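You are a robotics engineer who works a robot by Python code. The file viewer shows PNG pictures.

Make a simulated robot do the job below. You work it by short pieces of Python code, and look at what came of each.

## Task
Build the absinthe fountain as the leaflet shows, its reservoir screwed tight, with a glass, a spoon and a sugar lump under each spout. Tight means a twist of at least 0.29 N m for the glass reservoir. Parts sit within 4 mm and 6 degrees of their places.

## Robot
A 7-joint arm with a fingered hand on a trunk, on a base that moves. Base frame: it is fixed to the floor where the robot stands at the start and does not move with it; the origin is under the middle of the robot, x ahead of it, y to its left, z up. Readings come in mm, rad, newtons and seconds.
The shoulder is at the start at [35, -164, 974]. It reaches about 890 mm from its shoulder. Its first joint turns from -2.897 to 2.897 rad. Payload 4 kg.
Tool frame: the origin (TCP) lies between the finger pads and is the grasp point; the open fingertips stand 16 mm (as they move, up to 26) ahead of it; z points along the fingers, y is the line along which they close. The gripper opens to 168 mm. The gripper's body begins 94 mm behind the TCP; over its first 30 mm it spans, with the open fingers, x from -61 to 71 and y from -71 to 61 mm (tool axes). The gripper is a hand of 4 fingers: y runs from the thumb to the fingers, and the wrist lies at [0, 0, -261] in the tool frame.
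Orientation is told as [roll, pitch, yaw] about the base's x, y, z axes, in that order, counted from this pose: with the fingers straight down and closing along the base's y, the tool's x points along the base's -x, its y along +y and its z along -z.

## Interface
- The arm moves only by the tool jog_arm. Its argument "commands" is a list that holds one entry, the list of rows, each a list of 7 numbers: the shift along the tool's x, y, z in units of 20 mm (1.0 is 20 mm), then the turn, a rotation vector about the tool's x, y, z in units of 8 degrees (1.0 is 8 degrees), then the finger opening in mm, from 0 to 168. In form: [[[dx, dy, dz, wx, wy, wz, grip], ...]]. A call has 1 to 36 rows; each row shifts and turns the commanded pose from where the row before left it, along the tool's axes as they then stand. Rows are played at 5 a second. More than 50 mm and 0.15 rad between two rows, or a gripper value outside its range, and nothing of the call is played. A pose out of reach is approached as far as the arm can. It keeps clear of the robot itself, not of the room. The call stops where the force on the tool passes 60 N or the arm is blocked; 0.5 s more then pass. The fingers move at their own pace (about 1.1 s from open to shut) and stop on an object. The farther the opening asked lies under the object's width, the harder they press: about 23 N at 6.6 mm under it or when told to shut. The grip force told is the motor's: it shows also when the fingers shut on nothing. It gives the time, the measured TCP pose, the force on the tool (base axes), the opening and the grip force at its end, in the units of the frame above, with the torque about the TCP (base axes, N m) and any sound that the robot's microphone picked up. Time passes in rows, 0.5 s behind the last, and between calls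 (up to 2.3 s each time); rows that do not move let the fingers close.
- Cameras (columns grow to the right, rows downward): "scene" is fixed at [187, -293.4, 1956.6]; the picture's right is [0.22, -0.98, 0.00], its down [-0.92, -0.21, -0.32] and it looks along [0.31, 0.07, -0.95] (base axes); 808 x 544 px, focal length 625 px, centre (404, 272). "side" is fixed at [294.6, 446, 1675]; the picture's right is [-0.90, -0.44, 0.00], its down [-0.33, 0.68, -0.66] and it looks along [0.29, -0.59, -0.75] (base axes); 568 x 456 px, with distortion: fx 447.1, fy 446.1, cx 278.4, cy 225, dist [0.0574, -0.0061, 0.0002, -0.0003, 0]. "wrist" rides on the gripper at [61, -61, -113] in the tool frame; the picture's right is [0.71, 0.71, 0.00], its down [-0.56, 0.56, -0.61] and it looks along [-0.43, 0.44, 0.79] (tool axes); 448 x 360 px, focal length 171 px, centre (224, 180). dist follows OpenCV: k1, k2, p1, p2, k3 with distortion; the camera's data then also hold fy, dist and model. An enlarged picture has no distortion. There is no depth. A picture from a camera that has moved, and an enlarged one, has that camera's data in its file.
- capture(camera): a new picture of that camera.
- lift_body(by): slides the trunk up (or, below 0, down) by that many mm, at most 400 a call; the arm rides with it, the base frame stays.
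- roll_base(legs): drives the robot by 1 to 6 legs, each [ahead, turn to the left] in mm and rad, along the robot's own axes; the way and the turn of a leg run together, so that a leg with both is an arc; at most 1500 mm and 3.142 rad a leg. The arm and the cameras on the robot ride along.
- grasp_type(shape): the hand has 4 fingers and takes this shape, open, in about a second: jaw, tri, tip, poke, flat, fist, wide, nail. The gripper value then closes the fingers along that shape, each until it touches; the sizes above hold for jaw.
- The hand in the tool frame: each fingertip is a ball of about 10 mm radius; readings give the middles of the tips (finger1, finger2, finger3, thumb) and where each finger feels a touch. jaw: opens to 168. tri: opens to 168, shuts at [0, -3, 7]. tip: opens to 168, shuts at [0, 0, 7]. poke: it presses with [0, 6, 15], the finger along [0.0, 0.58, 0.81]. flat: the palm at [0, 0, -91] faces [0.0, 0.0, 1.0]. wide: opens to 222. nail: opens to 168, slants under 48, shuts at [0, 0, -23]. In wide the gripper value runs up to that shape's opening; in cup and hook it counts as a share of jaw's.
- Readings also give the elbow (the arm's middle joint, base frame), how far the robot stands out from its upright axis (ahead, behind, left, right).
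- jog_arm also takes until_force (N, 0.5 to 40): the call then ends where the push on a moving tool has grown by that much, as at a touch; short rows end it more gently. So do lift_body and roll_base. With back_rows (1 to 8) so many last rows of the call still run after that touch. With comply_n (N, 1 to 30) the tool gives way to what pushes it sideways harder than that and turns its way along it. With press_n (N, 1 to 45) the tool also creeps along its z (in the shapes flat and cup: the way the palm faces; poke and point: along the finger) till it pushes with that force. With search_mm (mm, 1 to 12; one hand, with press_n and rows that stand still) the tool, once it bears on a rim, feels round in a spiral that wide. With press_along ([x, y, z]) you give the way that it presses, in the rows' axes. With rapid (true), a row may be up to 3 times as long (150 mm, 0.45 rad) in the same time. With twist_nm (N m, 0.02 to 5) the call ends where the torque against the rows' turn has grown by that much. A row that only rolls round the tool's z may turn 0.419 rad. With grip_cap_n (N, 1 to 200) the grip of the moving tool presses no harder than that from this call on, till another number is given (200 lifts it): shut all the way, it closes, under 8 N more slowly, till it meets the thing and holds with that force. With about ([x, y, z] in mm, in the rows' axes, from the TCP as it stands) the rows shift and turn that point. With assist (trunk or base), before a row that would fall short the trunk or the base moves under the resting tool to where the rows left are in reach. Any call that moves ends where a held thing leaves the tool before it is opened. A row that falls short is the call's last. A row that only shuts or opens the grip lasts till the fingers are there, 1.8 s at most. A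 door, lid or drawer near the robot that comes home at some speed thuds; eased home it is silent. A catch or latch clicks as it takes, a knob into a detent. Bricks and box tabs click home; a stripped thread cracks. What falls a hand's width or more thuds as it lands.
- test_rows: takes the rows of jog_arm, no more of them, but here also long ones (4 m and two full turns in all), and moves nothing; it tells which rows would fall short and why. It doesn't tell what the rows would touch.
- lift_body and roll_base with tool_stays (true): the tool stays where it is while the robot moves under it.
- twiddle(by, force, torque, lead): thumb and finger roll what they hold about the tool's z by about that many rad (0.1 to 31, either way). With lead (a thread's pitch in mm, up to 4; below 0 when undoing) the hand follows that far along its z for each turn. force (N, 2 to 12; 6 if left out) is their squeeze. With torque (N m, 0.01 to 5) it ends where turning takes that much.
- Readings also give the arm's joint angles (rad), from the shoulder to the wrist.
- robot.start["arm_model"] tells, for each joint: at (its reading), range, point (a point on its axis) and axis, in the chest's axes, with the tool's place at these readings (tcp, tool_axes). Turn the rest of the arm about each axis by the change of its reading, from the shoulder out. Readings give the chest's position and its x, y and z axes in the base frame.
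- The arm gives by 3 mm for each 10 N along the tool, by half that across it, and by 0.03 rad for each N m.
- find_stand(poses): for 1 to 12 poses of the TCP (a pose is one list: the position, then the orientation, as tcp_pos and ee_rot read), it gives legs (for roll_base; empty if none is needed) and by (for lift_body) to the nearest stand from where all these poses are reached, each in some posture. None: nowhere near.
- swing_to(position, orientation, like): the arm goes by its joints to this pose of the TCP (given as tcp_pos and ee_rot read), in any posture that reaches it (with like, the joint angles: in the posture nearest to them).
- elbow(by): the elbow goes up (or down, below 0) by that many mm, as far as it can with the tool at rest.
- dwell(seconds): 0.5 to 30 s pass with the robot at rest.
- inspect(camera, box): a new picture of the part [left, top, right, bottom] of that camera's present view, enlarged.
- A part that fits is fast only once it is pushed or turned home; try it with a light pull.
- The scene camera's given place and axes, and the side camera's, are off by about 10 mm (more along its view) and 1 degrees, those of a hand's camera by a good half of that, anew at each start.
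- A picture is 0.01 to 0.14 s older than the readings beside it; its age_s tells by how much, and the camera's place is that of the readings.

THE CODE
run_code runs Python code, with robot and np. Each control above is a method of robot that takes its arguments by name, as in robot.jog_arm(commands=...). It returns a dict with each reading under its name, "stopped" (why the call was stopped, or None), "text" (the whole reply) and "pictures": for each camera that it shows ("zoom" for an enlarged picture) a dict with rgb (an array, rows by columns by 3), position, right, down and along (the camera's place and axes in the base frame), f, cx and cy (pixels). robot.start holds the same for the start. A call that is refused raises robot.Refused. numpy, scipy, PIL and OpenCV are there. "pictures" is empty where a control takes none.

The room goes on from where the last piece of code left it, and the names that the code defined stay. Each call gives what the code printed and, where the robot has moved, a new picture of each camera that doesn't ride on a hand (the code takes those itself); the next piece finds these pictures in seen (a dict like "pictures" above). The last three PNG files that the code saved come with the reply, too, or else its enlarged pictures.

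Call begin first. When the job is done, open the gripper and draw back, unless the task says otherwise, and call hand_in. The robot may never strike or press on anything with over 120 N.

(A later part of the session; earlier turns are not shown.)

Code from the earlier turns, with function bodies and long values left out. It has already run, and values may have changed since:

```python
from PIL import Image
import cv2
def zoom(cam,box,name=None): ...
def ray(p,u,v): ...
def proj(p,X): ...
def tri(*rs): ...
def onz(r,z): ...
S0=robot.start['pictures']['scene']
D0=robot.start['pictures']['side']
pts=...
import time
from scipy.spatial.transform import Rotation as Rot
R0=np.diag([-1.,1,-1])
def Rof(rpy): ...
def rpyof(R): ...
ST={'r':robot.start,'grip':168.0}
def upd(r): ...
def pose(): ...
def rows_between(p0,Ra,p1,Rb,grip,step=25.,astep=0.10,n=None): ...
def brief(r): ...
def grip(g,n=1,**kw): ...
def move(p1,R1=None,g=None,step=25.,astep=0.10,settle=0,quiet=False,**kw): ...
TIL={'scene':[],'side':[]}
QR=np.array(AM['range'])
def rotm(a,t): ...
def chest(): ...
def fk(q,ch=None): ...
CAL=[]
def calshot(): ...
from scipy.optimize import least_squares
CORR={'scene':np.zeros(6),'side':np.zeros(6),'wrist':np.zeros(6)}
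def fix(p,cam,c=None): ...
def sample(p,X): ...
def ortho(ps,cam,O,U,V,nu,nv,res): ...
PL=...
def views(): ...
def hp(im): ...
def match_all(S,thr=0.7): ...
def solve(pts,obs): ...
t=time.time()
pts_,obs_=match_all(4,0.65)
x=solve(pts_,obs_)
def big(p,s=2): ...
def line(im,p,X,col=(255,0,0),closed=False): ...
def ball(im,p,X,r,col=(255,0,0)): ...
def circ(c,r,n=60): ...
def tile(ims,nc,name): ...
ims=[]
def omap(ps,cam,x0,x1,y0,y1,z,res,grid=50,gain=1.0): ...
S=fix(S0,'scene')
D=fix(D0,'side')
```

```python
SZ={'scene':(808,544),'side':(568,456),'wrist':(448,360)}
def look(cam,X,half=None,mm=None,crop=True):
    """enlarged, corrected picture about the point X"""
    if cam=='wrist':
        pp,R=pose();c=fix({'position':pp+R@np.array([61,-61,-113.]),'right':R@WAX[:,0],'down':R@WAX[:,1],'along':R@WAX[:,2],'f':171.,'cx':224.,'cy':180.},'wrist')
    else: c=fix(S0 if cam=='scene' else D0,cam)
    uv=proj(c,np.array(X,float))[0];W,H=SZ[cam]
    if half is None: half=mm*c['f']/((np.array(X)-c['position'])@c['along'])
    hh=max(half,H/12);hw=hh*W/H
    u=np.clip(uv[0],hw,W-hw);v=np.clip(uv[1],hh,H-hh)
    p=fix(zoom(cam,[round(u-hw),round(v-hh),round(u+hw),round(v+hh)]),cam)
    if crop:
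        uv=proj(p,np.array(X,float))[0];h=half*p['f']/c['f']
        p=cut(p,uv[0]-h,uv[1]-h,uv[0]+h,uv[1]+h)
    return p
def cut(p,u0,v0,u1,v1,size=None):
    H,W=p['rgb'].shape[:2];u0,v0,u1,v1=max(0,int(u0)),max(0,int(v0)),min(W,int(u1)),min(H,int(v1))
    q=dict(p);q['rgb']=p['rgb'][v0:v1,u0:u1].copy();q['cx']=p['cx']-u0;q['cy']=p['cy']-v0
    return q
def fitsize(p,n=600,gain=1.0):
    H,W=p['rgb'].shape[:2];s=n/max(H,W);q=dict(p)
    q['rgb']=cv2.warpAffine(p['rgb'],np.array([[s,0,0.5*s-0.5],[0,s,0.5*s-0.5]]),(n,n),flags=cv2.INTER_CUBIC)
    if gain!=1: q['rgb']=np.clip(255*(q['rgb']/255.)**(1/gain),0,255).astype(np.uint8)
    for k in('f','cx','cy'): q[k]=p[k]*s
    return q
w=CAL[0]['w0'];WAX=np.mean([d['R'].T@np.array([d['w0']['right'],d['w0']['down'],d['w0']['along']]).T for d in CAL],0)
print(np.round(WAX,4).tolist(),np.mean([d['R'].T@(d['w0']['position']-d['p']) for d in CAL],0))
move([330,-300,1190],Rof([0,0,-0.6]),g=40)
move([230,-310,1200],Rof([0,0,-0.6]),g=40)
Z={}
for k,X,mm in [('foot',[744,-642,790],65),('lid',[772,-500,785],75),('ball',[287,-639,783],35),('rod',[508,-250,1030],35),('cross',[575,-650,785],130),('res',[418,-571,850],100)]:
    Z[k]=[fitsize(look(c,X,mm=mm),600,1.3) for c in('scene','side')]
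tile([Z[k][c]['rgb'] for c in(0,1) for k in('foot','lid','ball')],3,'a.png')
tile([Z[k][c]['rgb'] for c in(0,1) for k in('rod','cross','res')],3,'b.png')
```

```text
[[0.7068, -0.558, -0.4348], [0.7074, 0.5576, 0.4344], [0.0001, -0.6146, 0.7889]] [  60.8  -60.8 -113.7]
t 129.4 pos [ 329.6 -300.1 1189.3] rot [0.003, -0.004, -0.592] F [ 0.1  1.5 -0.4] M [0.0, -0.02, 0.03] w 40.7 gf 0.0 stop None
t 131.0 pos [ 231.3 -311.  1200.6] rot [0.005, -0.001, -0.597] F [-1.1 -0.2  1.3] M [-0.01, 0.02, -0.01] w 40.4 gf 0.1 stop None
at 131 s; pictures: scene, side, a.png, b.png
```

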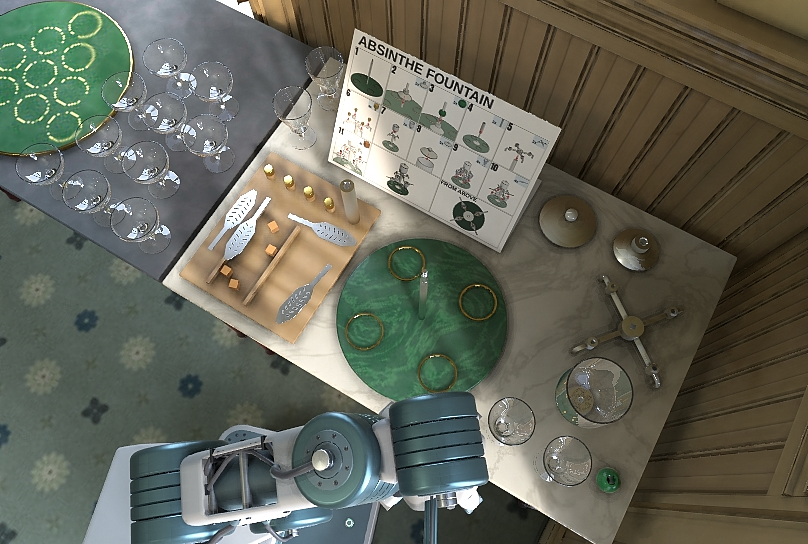

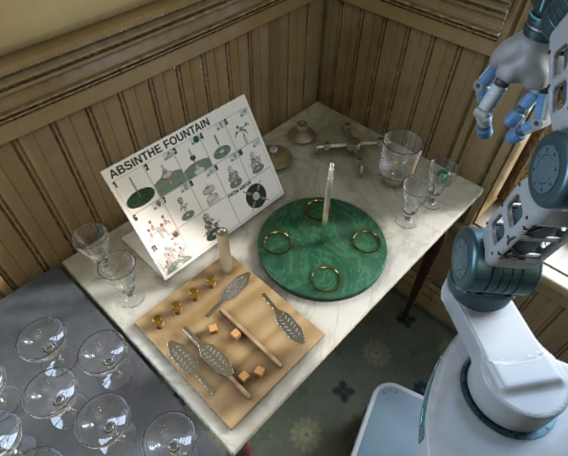

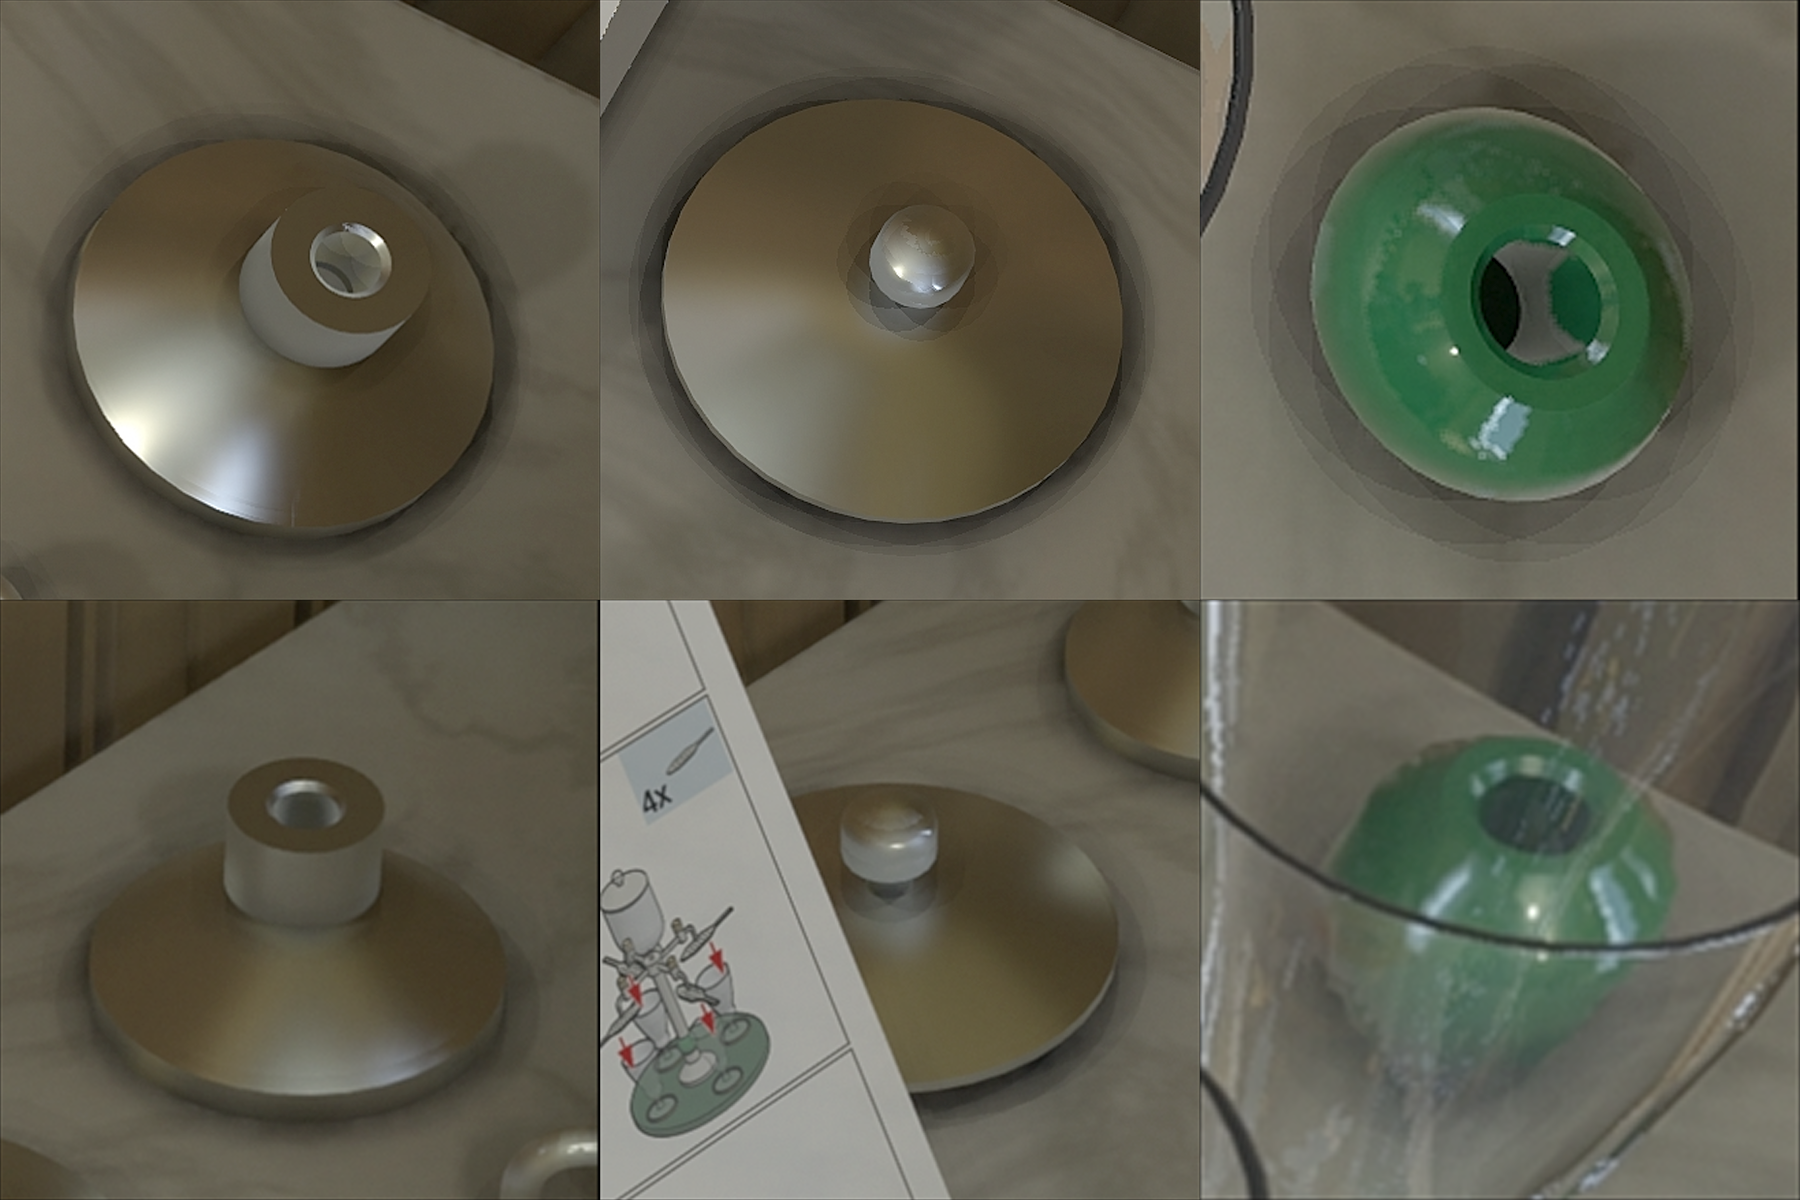

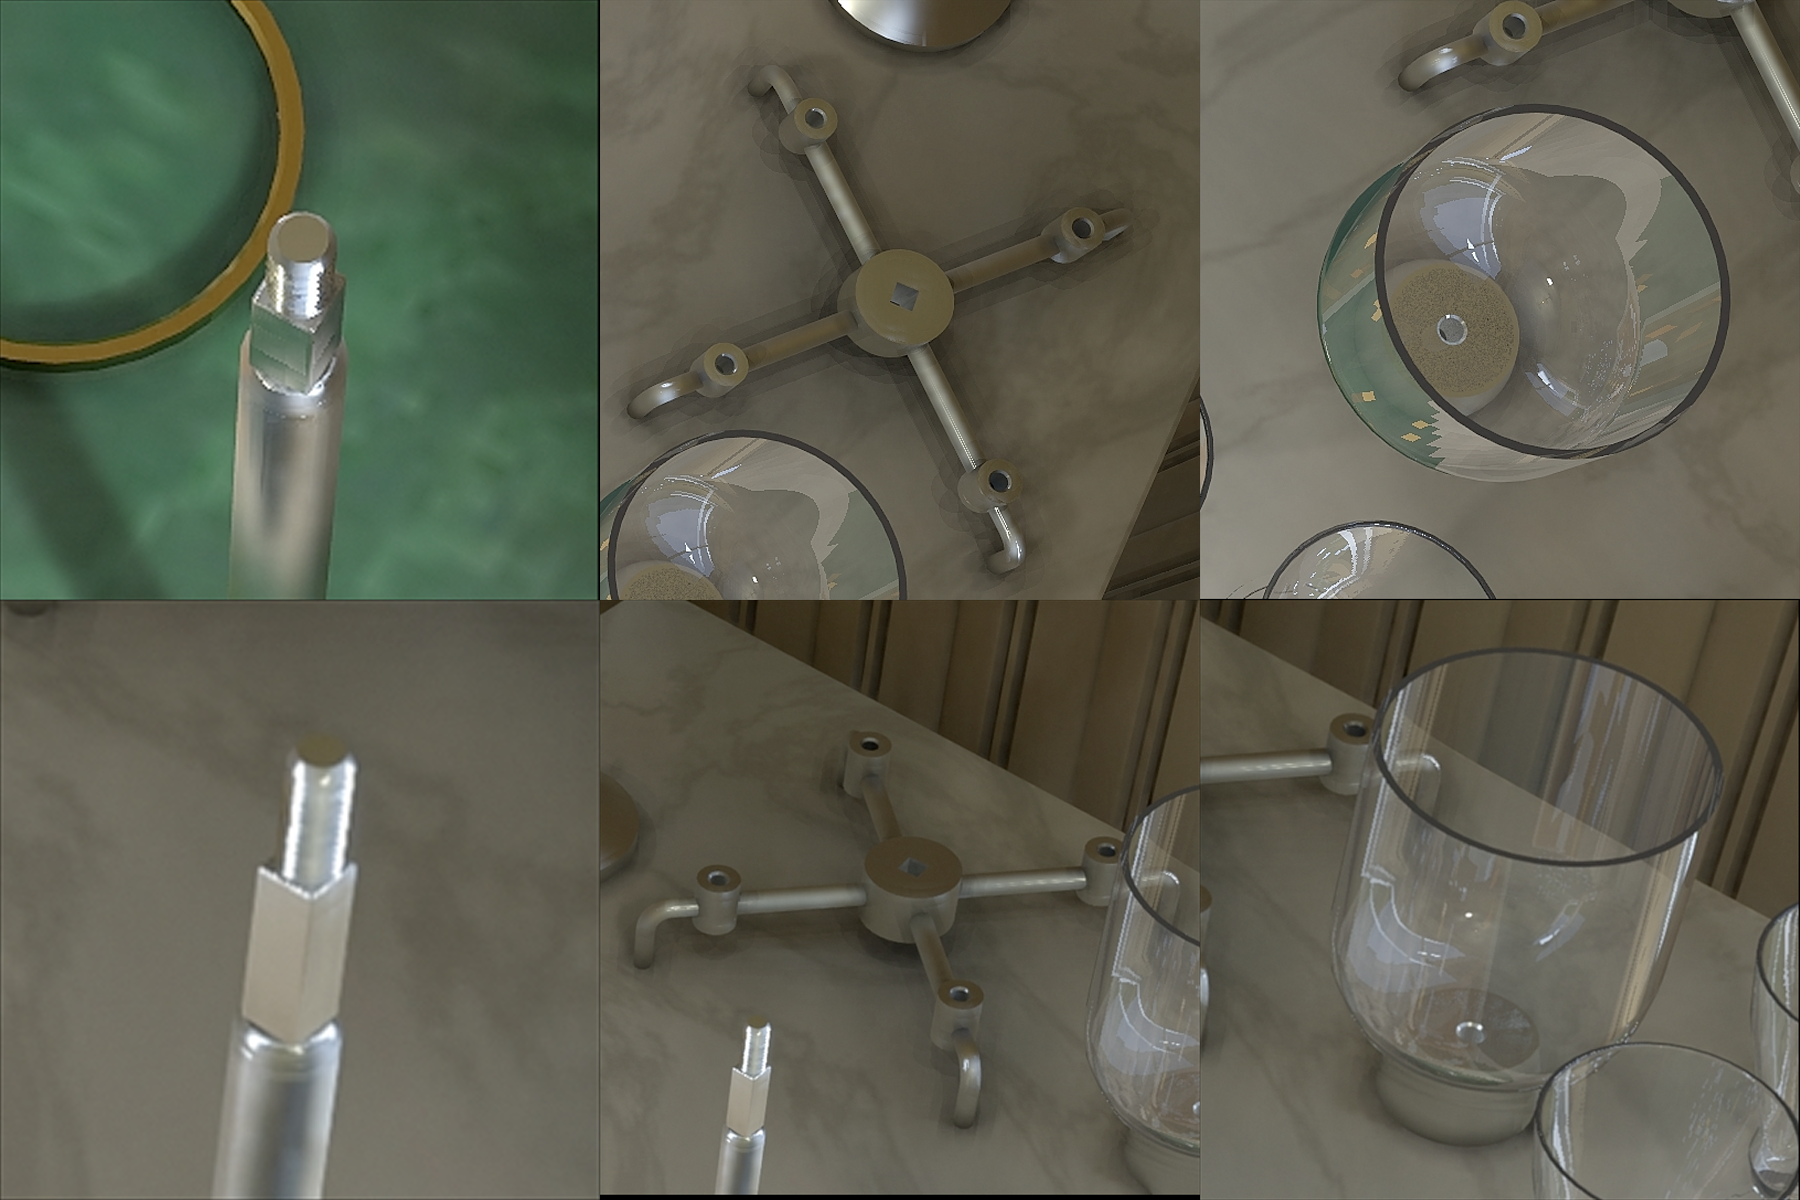

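```python
def T2(ps,a,b):
    X,e=tri(ray(ps[0],*a),ray(ps[1],*b));return X,round(e[0],2)
def fitc(obs,x0,fixed=()):
    """obs: [(pic,[(u,v)..])]; x0=[cx,cy,z,r]"""
    x0=np.array(x0,float);fr=[i for i in range(4) if i not in fixed]
    rs=[ray(p,*uv) for p,l in obs for uv in l]
    def f(y):
        x=x0.copy();x[fr]=y
        return [np.linalg.norm(onz(r,x[2])[:2]-x[:2])-x[3] for r in rs]
    s=least_squares(f,x0[fr]);x=x0.copy();x[fr]=s.x
    return x,round(float(np.abs(s.fun).max()),2)
a,b=Z['foot']
print('foot hole',T2(Z['foot'],(351,260),(305,204)))
print('rim',fitc([(a,[(74,305),(493,345),(250,139),(300,526)]),(b,[(90,365),(505,380),(300,495)])],[744,-642,770,45]))
print('collar top',fitc([(a,[(272,250),(431,268),(355,333)]),(b,[(228,203),(385,207),(305,252),(305,157)])],[744,-642,812,16]))
print('collar base',fitc([(a,[(240,287),(325,367)]),(b,[(223,288),(381,293),(300,327)])],[744,-642,790,16]))
print('csk',fitc([(a,[(310,258),(392,262),(350,222),(352,298)]),(b,[(266,203),(346,205),(305,180),(305,229)])],[744,-642,812,8]))
a,b=Z['lid']
print('lid rim',fitc([(a,[(63,285),(523,330),(280,99),(310,521)]),(b,[(519,330),(300,183),(330,485),(200,194)])],[772,-500,772,57]))
print('lid knob',T2(Z['lid'],(324,250),(289,218)))
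print('ball top',T2(Z['ball'],(345,302),(333,205)))
a,b=Z['ball']
print('ball eq',fitc([(a,[(113,290),(290,108),(320,501),(487,310)]),(b,[(476,290),(130,290)])],[287,-639,783,22]))
print('rod top',T2(Z['rod'],(301,238),(324,149)))
print('sq top corners',T2(Z['rod'],(251,304),(303,297)),T2(Z['rod'],(313,334),(357,266)),T2(Z['rod'],(346,281),(310,240)))
print('sq low corner',T2(Z['rod'],(248,360),(300,443)))
a,b=Z['cross']
print('hub',T2(Z['cross'],(305,297),(312,266)))
CS=[T2(Z['cross'],(215,118),(118,279)),T2(Z['cross'],(482,228),(270,144)),T2(Z['cross'],(399,481),(505,250)),T2(Z['cross'],(125,364),(360,395))];print(CS)
print('spout tip',T2(Z['cross'],(40,409),(367,520)),T2(Z['cross'],(160,86),(44,361)))
a,b=Z['res']
print('res rim',fitc([(a,[(176,265),(530,295),(335,104),(355,460)]),(b,[(173,135),(524,185),(330,48),(380,266)])],[418,-571,911,55]))
print('res hole',T2(Z['res'],(252,329),(269,432)))
for k,X,mm in [('tube',[684,-67,850],90),('keys',[720,58,795],100),('spA',[645,-5,780],95),('spB',[505,-5,780],95),('spCD',[620,160,785],110),('cub',[560,120,785],100)]:
    Z[k]=[fitsize(look(c,X,mm=mm),600,1.0) for c in('scene','side')]
tile([Z[k][c]['rgb'] for c in(0,1) for k in('tube','keys','cub')],3,'a.png')
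tile([Z[k][c]['rgb'] for c in(0,1) for k in('spA','spB','spCD')],3,'b.png')
```

```text
foot hole (array([ 744.9, -644.4,  813.7]), 0.2)
rim (array([ 744.8, -644.3,  771.7,   45.6]), 0.09)
collar top (array([ 744.7, -644.4,  813.8,   16.8]), 0.07)
collar base (array([ 745.2, -645. ,  794.3,   17.7]), 0.26)
csk (array([ 744.7, -644.3,  813.8,    8.7]), 0.16)
lid rim (array([ 775.3, -500.2,  774.2,   58. ]), 0.35)
lid knob (array([ 774.4, -499.2,  811.1]), 0.41)
ball top (array([ 287.2, -640. ,  797.1]), 0.31)
ball eq (array([ 286.6, -638.9,  783.4,   21.3]), 1.07)
rod top (array([ 507.4, -249.7, 1054. ]), 0.0)
sq top corners (array([ 505.4, -244.8, 1035.5]), 0.8) (array([ 502.6, -252.6, 1035.7]), 0.05) (array([ 509.6, -254.9, 1035.2]), 0.25)
sq low corner (array([ 504.6, -244.7, 1013.6]), 0.32)
hub (array([ 570.7, -645.2,  806.2]), 0.48)
[(array([ 641.2, -598.2,  807.5]), 0.1), (array([ 616.8, -715.1,  808. ]), 0.14), (array([ 500.1, -691.1,  807.5]), 0.43), (array([ 524.1, -574. ,  807.5]), 0.09)]
spout tip (array([ 507.2, -550.6,  765. ]), 0.87) (array([ 666.6, -583.5,  764.6]), 0.77)
res rim (array([ 415.5, -570.4,  913.2,   55.4]), 0.41)
res hole (array([ 416.3, -570.2,  791.9]), 0.36)
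at 131 s; pictures: a.png, b.png
```

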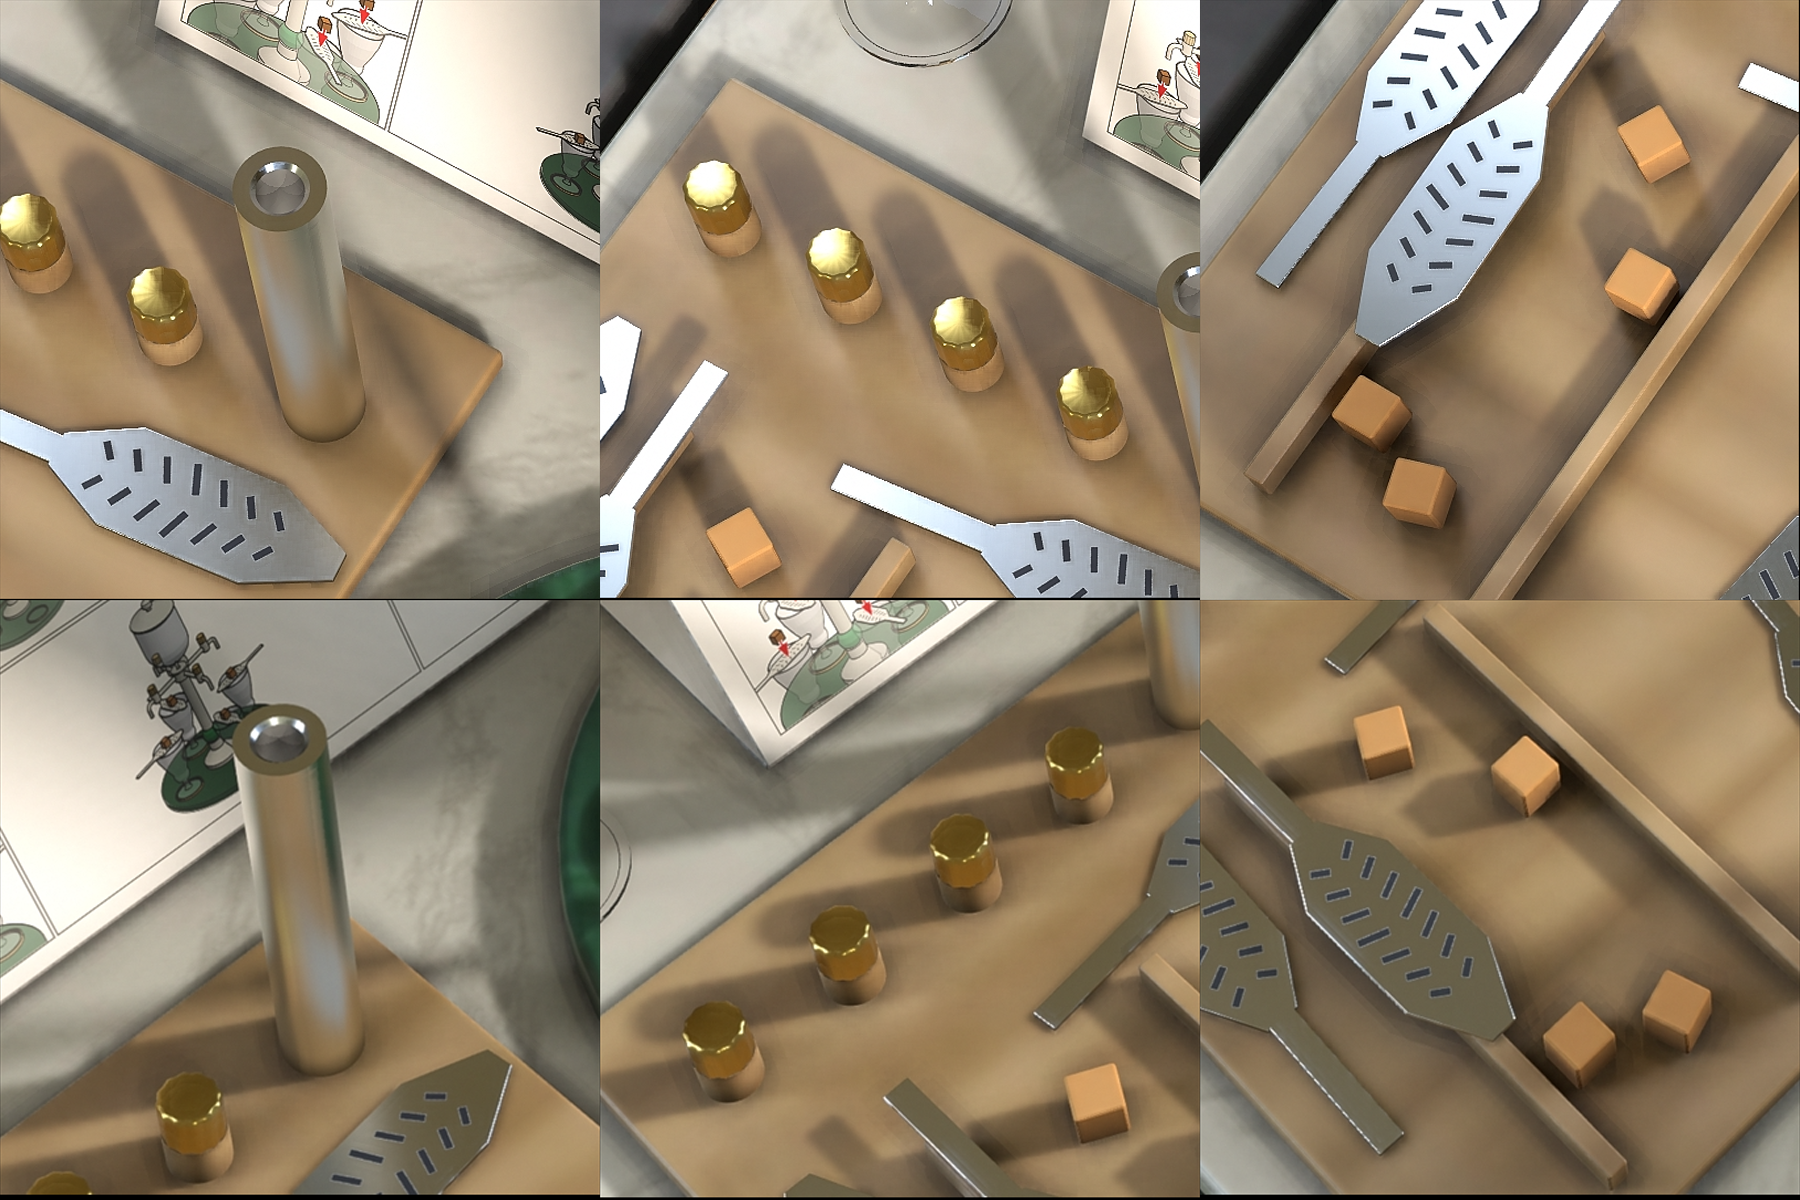

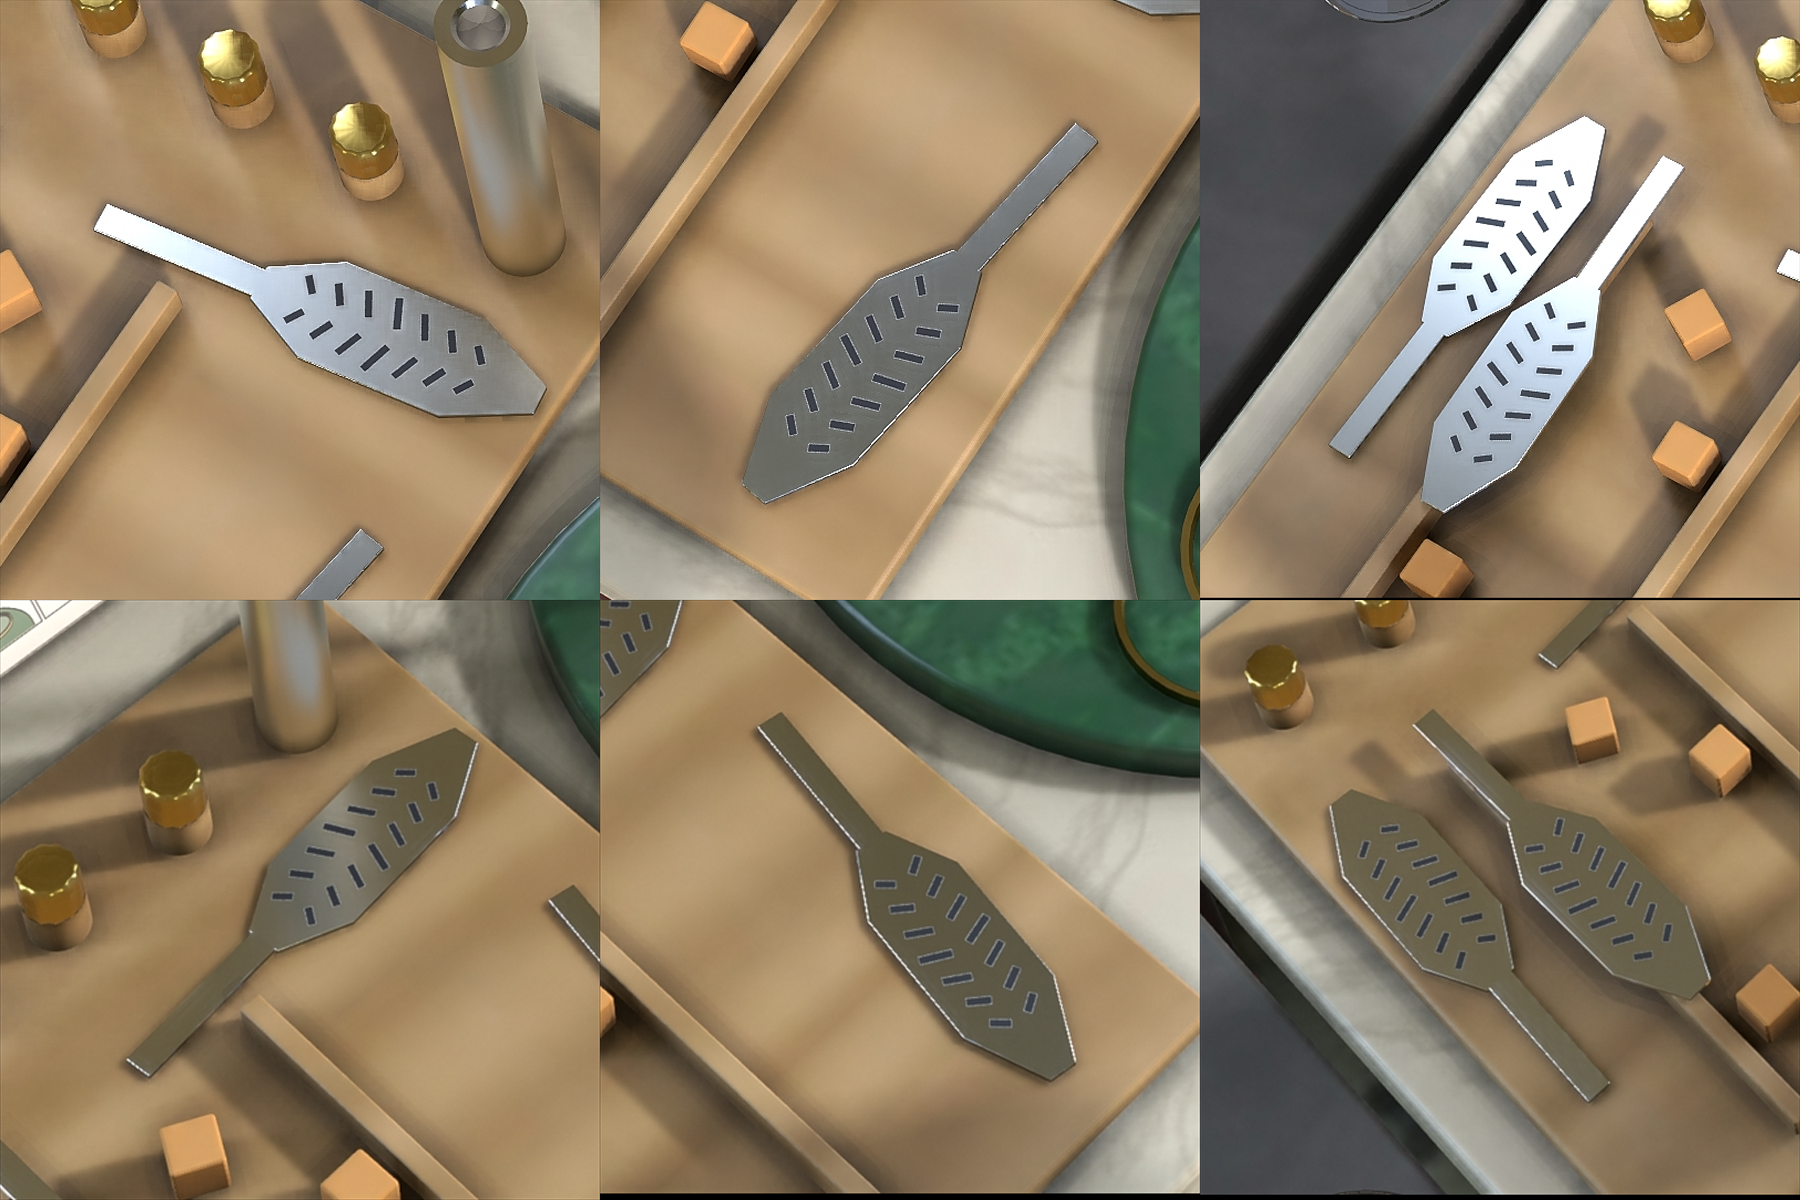

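```python
a,b=Z['tube']
print('tube top',T2(Z['tube'],(280,188),(279,139)))
print(fitc([(a,[(233,186),(327,190),(280,146),(281,231)]),(b,[(232,138),(327,140),(280,103),(280,176)])],[684,-67,923,13]))
print('tube base',fitc([(a,[(281,412),(365,400),(323,442)]),(b,[(277,445),(364,440),(322,475)])],[684,-67,770,13]))
KY=[T2(Z['keys'],a,b) for a,b in [((114,187),(115,424)),((236,254),(240,329)),((361,323),(360,237)),((487,393),(475,149))]];print(KY)
a,b=Z['keys']
print('key r',fitc([(a,[(457,393),(517,393),(487,366)]),(b,[(445,149),(505,149),(475,126)])],[696,-12,803,9]))
print('socket base',fitc([(a,[(468,437),(528,435),(498,460)]),(b,[(453,200),(514,198),(485,224)])],[696,-12,770,9]))
print('key bottom',fitc([(a,[(461,415),(522,412),(492,440)]),(b,[(449,176),(510,174),(480,200)])],[696,-12,788,9]))
print('spA',[T2(Z['spA'],a,b) for a,b in [((95,229),(150,476)),((107,204),(126,461)),((547,387),(456,128)),((534,413),(478,143)),((346,262),(273,257)),((298,358),(353,321))]])
print('spB',[T2(Z['spB'],a,b) for a,b in [((476,123),(158,129)),((497,142),(181,112)),((143,483),(452,480)),((165,503),(476,462)),((279,280),(268,320)),((361,348),(358,263))]])
print('spC',[T2(Z['spCD'],a,b) for a,b in [((131,442),(389,501)),((149,458),(409,484)),((387,116),(129,207)),((406,130),(151,189))]])
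print('spD',[T2(Z['spCD'],a,b) for a,b in [((464,156),(213,125)),((483,168),(234,110)),((222,497),(491,399)),((243,512),(511,381))]])
print('cubes',[T2(Z['cub'],a,b) for a,b in [((449,137),(180,132)),((437,278),(325,161)),((166,406),(380,429)),((215,487),(477,398))]])
print('cube corners',[T2(Z['cub'],a,b) for a,b in [((418,126),(163,158)),((460,105),(154,116)),((482,145),(202,106)),((440,168),(210,148))]])
print('rail1',T2(Z['cub'],(56,470),(413,568)),'rail2 far',T2(Z['spA'],(165,290),(252,405)))
for k,X,mm in [('g1',[335,-438,830],90),('g2',[295,-537,830],90),('g34',[905,75,830],130),('plate',[507,-250,780],180)]:
    Z[k]=[fitsize(look(c,X,mm=mm),600,1.0) for c in('scene','side')]
tile([Z[k][c]['rgb'] for c in(0,1) for k in('g1','g2','g34')],3,'a.png')
tile([Z['plate'][c]['rgb'] for c in(0,1)],2,'b.png')
```

```text
tube top (array([684.1, -67.7, 923.2]), 0.0)
(array([684. , -67.7, 923.2,  13.4]), 0.12)
tube base (array([684.1, -67.3, 775.5,  13.7]), 0.52)
[(array([741.6, 127. , 805.7]), 0.24), (array([726.4,  80.2, 805.4]), 0.05), (array([711.2,  32.9, 805.1]), 0.04), (array([695.7, -14.4, 805.2]), 0.02)]
key r (array([695.7, -14.3, 804.5,  10. ]), 0.26)
socket base (array([696.1, -14.2, 774.2,  10.4]), 0.24)
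key bottom (array([695.7, -13.9, 789.9,  10.3]), 0.36)
spA [(array([656.2,  66.9, 775.3]), 0.12), (array([665.6,  65.7, 775. ]), 0.07), (array([635. , -87.6, 775.6]), 0.15), (array([625.7, -85.7, 775.4]), 0.13), (array([661.4, -15.4, 779.3]), 0.12), (array([627.9,  -8.3, 775.4]), 0.29)]
spB [(array([576.4, -42.6, 774.7]), 0.27), (array([571.8, -51.1, 775.9]), 0.23), (array([437.6,  27.8, 775.6]), 0.27), (array([433.2,  19.2, 775.7]), 0.0), (array([511.5,   4.6, 775.9]), 0.27), (array([495.4, -26.9, 775.2]), 0.05)]
spC [(array([554.8, 206.6, 775.4]), 0.52), (array([551. , 198.3, 775.1]), 0.14), (array([702.3, 155.4, 773.7]), 0.11), (array([698. , 146.2, 775.3]), 0.28)]
spD [(array([687.2, 117.5, 787.1]), 0.07), (array([683.5, 108.9, 787.9]), 0.14), (array([538.1, 162.7, 787.5]), 0.57), (array([534.7, 153.7, 787.2]), 0.21)]
cubes [(array([626.6,  87.1, 790. ]), 0.58), (array([575.7,  75.3, 792.8]), 0.39), (array([512.7, 149. , 793.3]), 0.35), (array([490.1, 125.4, 791.3]), 0.44)]
cube corners [(array([627.1,  98.2, 790.6]), 0.16), (array([637.8,  86.4, 791.3]), 0.2), (array([625.5,  75.2, 790.2]), 0.04), (array([615. ,  87.1, 788.8]), 0.16)]
rail1 (array([484.7, 180.5, 785.1]), 0.65) rail2 far (array([637.2,  36.4, 785.3]), 0.05)
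at 131 s; pictures: a.png, b.png
```

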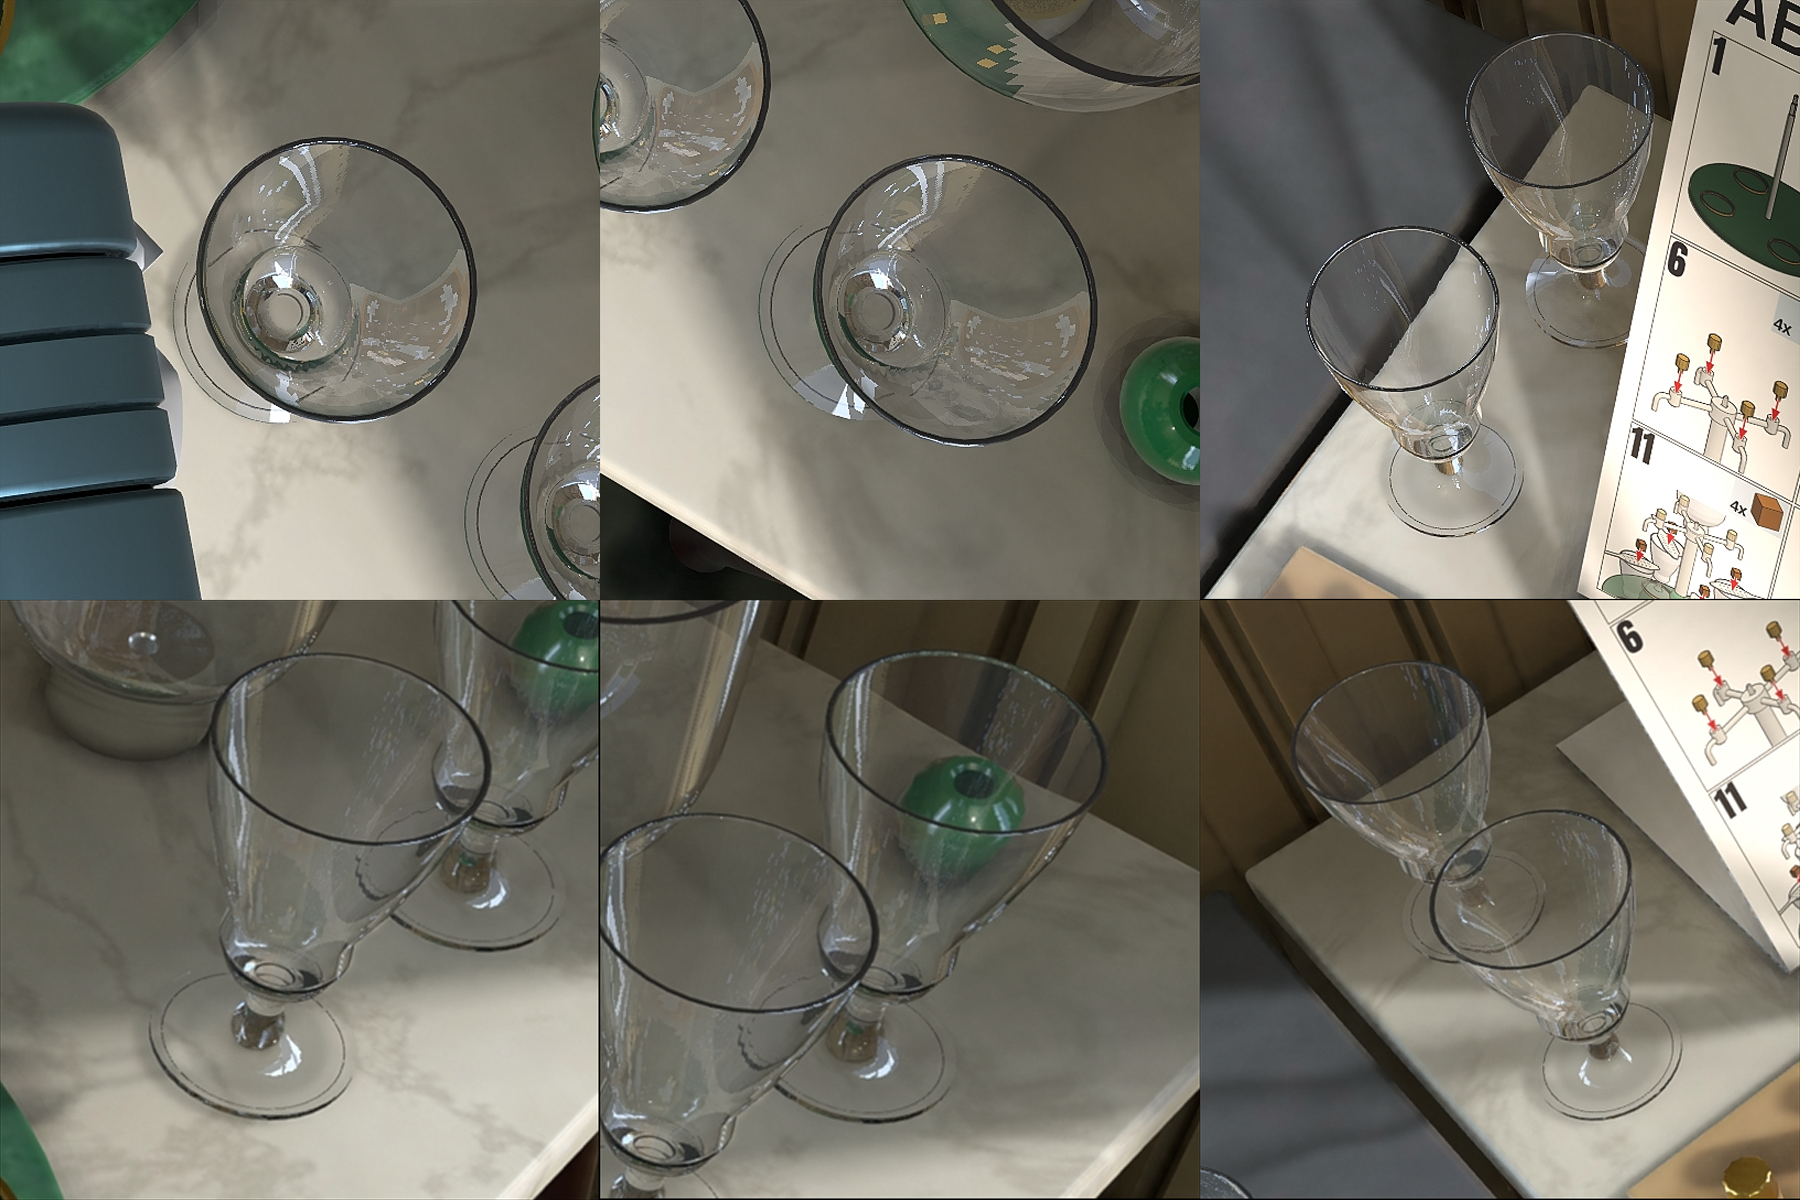

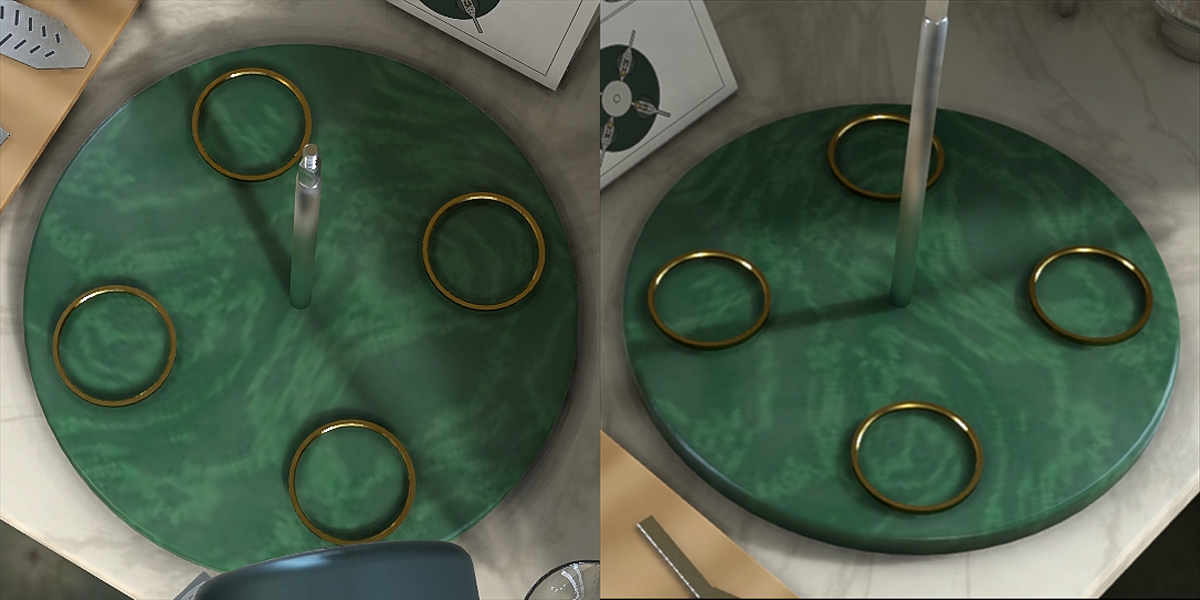

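```python
a,b=Z['g1']
G1=fitc([(a,[(197,270),(478,288),(330,137),(345,422)]),(b,[(211,130),(492,168),(335,52),(372,245)])],[335,-438,891,38]);print('g1',G1)
print('g1 foot',fitc([(a,[(173,320),(270,423)]),(b,[(149,425),(353,465),(270,518)])],[335,-438,766,30]))
print('g1 knop',onz(ray(b,256,424),780),onz(ray(b,256,424),790),'bulb',fitc([(b,[(220,335),(352,360),(290,400)])],[334.5,-438,815,20],fixed=(0,1)))
a,b=Z['g2']
G2=fitc([(a,[(213,290),(498,305),(345,154),(365,446)]),(b,[(225,118),(508,160),(355,50),(385,233)])],[295,-537,891,38]);print('g2',G2)
a,b=Z['g34']
G3=fitc([(a,[(265,112),(453,108),(362,33),(355,188)]),(b,[(93,142),(287,122),(200,60),(180,205)])],[960,56,891,38]);print('g3',G3)
G4=fitc([(a,[(106,310),(300,305),(205,226),(200,391)]),(b,[(229,303),(433,275),(345,208),(315,370)])],[853,93,891,38]);print('g4',G4)
a,b=Z['plate']
RG=[fitc([(a,A),(b,B)],[*c,783,35]) for A,B,c in [
 ([(55,345),(174,345),(115,288),(114,404)],[(254,457),(380,457),(316,405),(317,511)],(454,-148)),
 ([(195,124),(310,124),(253,70),(251,179)],[(51,299),(168,298),(110,253),(109,346)],(610,-198)),
 ([(425,250),(543,252),(483,195),(486,308)],[(231,156),(341,158),(285,116),(287,198)],(558,-351)),
 ([(292,482),(413,482),(352,422)],[(433,293),(550,298),(487,249),(494,342)],(408,-303))]]
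for r_ in RG: print(r_, np.degrees(np.arctan2(r_[0][1]+249.7,r_[0][0]-507.4)).round(1), np.hypot(r_[0][1]+249.7,r_[0][0]-507.4).round(1))
print(np.mean([r_[0] for r_ in RG],0))
print('rod base',T2(Z['plate'],(300,300),(301,299)))
```

```text
g1 (array([ 335.4, -439.1,  893.6,   39.7]), 0.32)
g1 foot (array([ 335.6, -438.8,  765.3,   31.7]), 0.39)
g1 knop [ 335.6 -432.1  780. ] [ 335.1 -422.4  790. ] bulb (array([ 334.5, -438. ,  807.8,   19.9]), 0.11)
g2 (array([ 293.7, -538.3,  894. ,   39.8]), 0.44)
g3 (array([959.1,  54.9, 894. ,  39.6]), 1.16)
g4 (array([852.6,  92.1, 893.4,  39.8]), 0.42)
(array([ 454.7, -148.1,  782.8,   35.4]), 0.2) 117.4 114.5
(array([ 609.2, -197.2,  782.8,   35.5]), 0.48) 27.3 114.6
(array([ 560.4, -351.4,  783. ,   35.4]), 0.41) -62.5 114.7
(array([ 405.9, -302.8,  782.9,   35.4]), 0.58) -152.4 114.6
[ 507.5 -249.9  782.9   35.4]
rod base (array([ 506.8, -249.7,  781.2]), 0.11)
at 131 s; pictures: none, as the robot has not moved
```

```python
ROD=np.array([507.4,-249.8,0.]);TA=np.radians(-17.6)
UU=np.array([np.cos(TA),np.sin(TA),0]);VV=np.array([-np.sin(TA),np.cos(TA),0]);ZZ=np.array([0,0,1.])
def uvz(X): X=np.asarray(X,float)-ROD;return np.stack([X@UU,X@VV,X[...,2]],-1)
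def W(u,v,z): return ROD+u*UU+v*VV+z*ZZ
ps=[zoom('scene',[560,150,808,544]),zoom('scene',[450,0,808,260])];pd=[zoom('side',[300,0,568,260]),zoom('side',[100,0,380,200])]
def wallscore(O,U,nu,nv,N,offs):
    out=[]
    for o in offs:
        a,ma=ortho(ps,'scene',O+N*o,U,-ZZ,nu,nv,1.5);b,mb=ortho(pd,'side',O+N*o,U,-ZZ,nu,nv,1.5)
        m=cv2.erode((ma&mb).astype(np.uint8),np.ones((15,15)))>0;A=hp(a)[m];B=hp(b)[m]
        out.append((A*B).sum()/np.sqrt((A*A).sum()*(B*B).sum()+1e-9))
    k=int(np.argmax(out));return offs[k],round(float(out[k]),2)
print('right wall v',wallscore(W(450,0,1050),-UU,330,130,VV,np.arange(-720,-480,3.)))
print('back wall u',wallscore(W(0,-200,1050),-VV,200,130,UU,np.arange(430,620,3.)))
Image.fromarray(ps[0]['rgb']).save('a.png');Image.fromarray(pd[0]['rgb']).save('b.png')
for k,X in dict(foot=[744.8,-644.3,0],lid=[775,-500,0],ball=[287,-640,0],cross=[570.7,-645,0],res=[416,-570,0],g1=G1[0][:3],g2=G2[0][:3],g3=G3[0][:3],g4=G4[0][:3],tube=[684,-67.6,0],robot=[0,0,0]).items(): print(k,uvz(X))
print([uvz(onz(ray(S,*q),774)) for q in[(271,152),(382,210),(293,342),(178,275)]])
print([uvz(onz(ray(S,*q),764)) for q in[(162,282),(737,256),(610,543)]])
```

```text
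right wall v (np.float64(-549.0), 0.89)
back wall u (np.float64(484.0), 0.76)
foot [ 345.6 -304.3    0. ]
lid [ 330.7 -157.6    0. ]
ball [ -92.1 -438.6    0. ]
cross [ 179.8 -357.6    0. ]
res [   9.7 -332.8    0. ]
g1 [-106.7 -232.4  893.6]
g2 [-116.5 -339.6  894. ]
g3 [338.4 427.1 894. ]
g4 [225.7 430.2 893.4]
tube [113.2 227.1   0. ]
robot [-559.2   84.7    0. ]
[array([156.2, 464.4, 774. ]), array([159.4, 186.7, 774. ]), array([-167.4,  191. ,  774. ]), array([-170.1,  467.6,  774. ])]
[array([-197.5,  491.6,  764. ]), array([ 439.2, -488.1,  764. ]), array([-184.3, -488.5,  764. ])]
at 131 s; pictures: a.png, b.png
```

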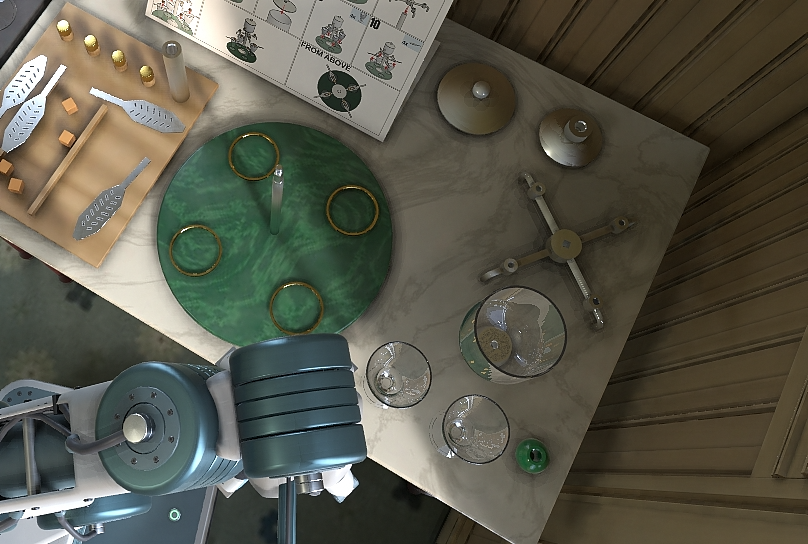

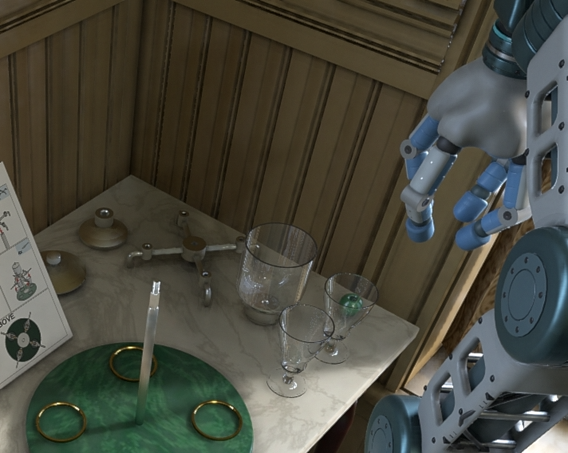

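```python
def ik(p,R,q0,ch=None,it=60,lim=0.03,qref=None):
    q=np.array(q0,float);lo=QR[:,0]+lim;hi=QR[:,1]-lim
    for k in range(it):
        t,Rt,P,A=fk(q,ch)
        e=np.r_[(p-t)/200.,Rot.from_matrix(R@Rt.T).as_rotvec()]
        if np.linalg.norm(e)<1e-3: break
        J=np.vstack([np.cross(A,t-P).T/200.,A.T])
        free=np.ones(7,bool)
        for _ in range(3):
            Jf=J*free;dq=Jf.T@np.linalg.solve(Jf@Jf.T+2e-3*np.eye(6),e)
            bad=((q<=lo)&(dq<0))|((q>=hi)&(dq>0))
            if not bad.any(): break
            free&=~bad
        m=np.abs(dq).max()
        q=np.clip(q+dq*min(1,0.4/m),lo,hi)
    return q,float(np.linalg.norm(e))
def Rtilt(az,th,roll=0.):
    """tool pointing towards azimuth az, th from straight down (deg); roll=0: tool x is 'down/back', y level"""
    R=Rot.from_euler('z',az,degrees=True).as_matrix()@Rot.from_euler('y',-th,degrees=True).as_matrix()@R0
    return R@Rot.from_euler('z',roll,degrees=True).as_matrix()
def qnow(): return np.array(ST['r']['joint angles'],float)
def test(p1,R1,g=None):
    p,R=pose();rows=rows_between(p,R,np.array(p1,float),R1,ST['grip'] if g is None else g,40,0.14)
    return robot.test_rows(commands=[rows[:36]])['text'].split('\n')[0]
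R1=Rtilt(20,80,90);p1=np.array([560,-130,1280.])
print(ik(p1,R1,qnow()), test(p1,R1))
move([400,-230,1230],Rtilt(0,20,50))
print(test(p1,R1))
move(p1,R1,settle=2);print(qnow().round(2).tolist())
```

```text
(array([ 1.4, -1.5,  0.5,  0.1,  1.4,  1.7, -1.6]), 0.47135257923254303) would fall short: row 5, 6, 7, 8, 9, 10, 11 (row 5: joint 6 at its end (1 is at the shoulder); short by 14.0 mm and 0.052 rad; another posture of the arm reaches the last pose; with assist the robot looks for a place from which the rows are in reach)
t 133.1 pos [ 399.9 -230.5 1228.6] rot [0.264, -0.218, -0.906] F [-0.7 -0.5 -0.2] M [-0.01, -0.04, -0.01] w 40.4 gf 0.1 stop None
would fall short: row 5, 6, 7, 8, 9 (row 5: joint 4, 5 at its end (1 is at the shoulder); short by 8.0 mm and 0.052 rad; another posture of the arm reaches the last pose; with assist the robot looks for a place from which the rows are in reach)
t 137.0 pos [ 483.8 -179.1 1257.1] rot [0.855, -0.149, -1.098] F [-0.5 -1.6 -0.3] M [0.0, -0.01, -0.03] w 40.4 gf 0.0 stop None
[1.98, -1.92, 0.66, 0.06, 1.48, 1.88, -1.94]
at 137 s; pictures: scene, side
```

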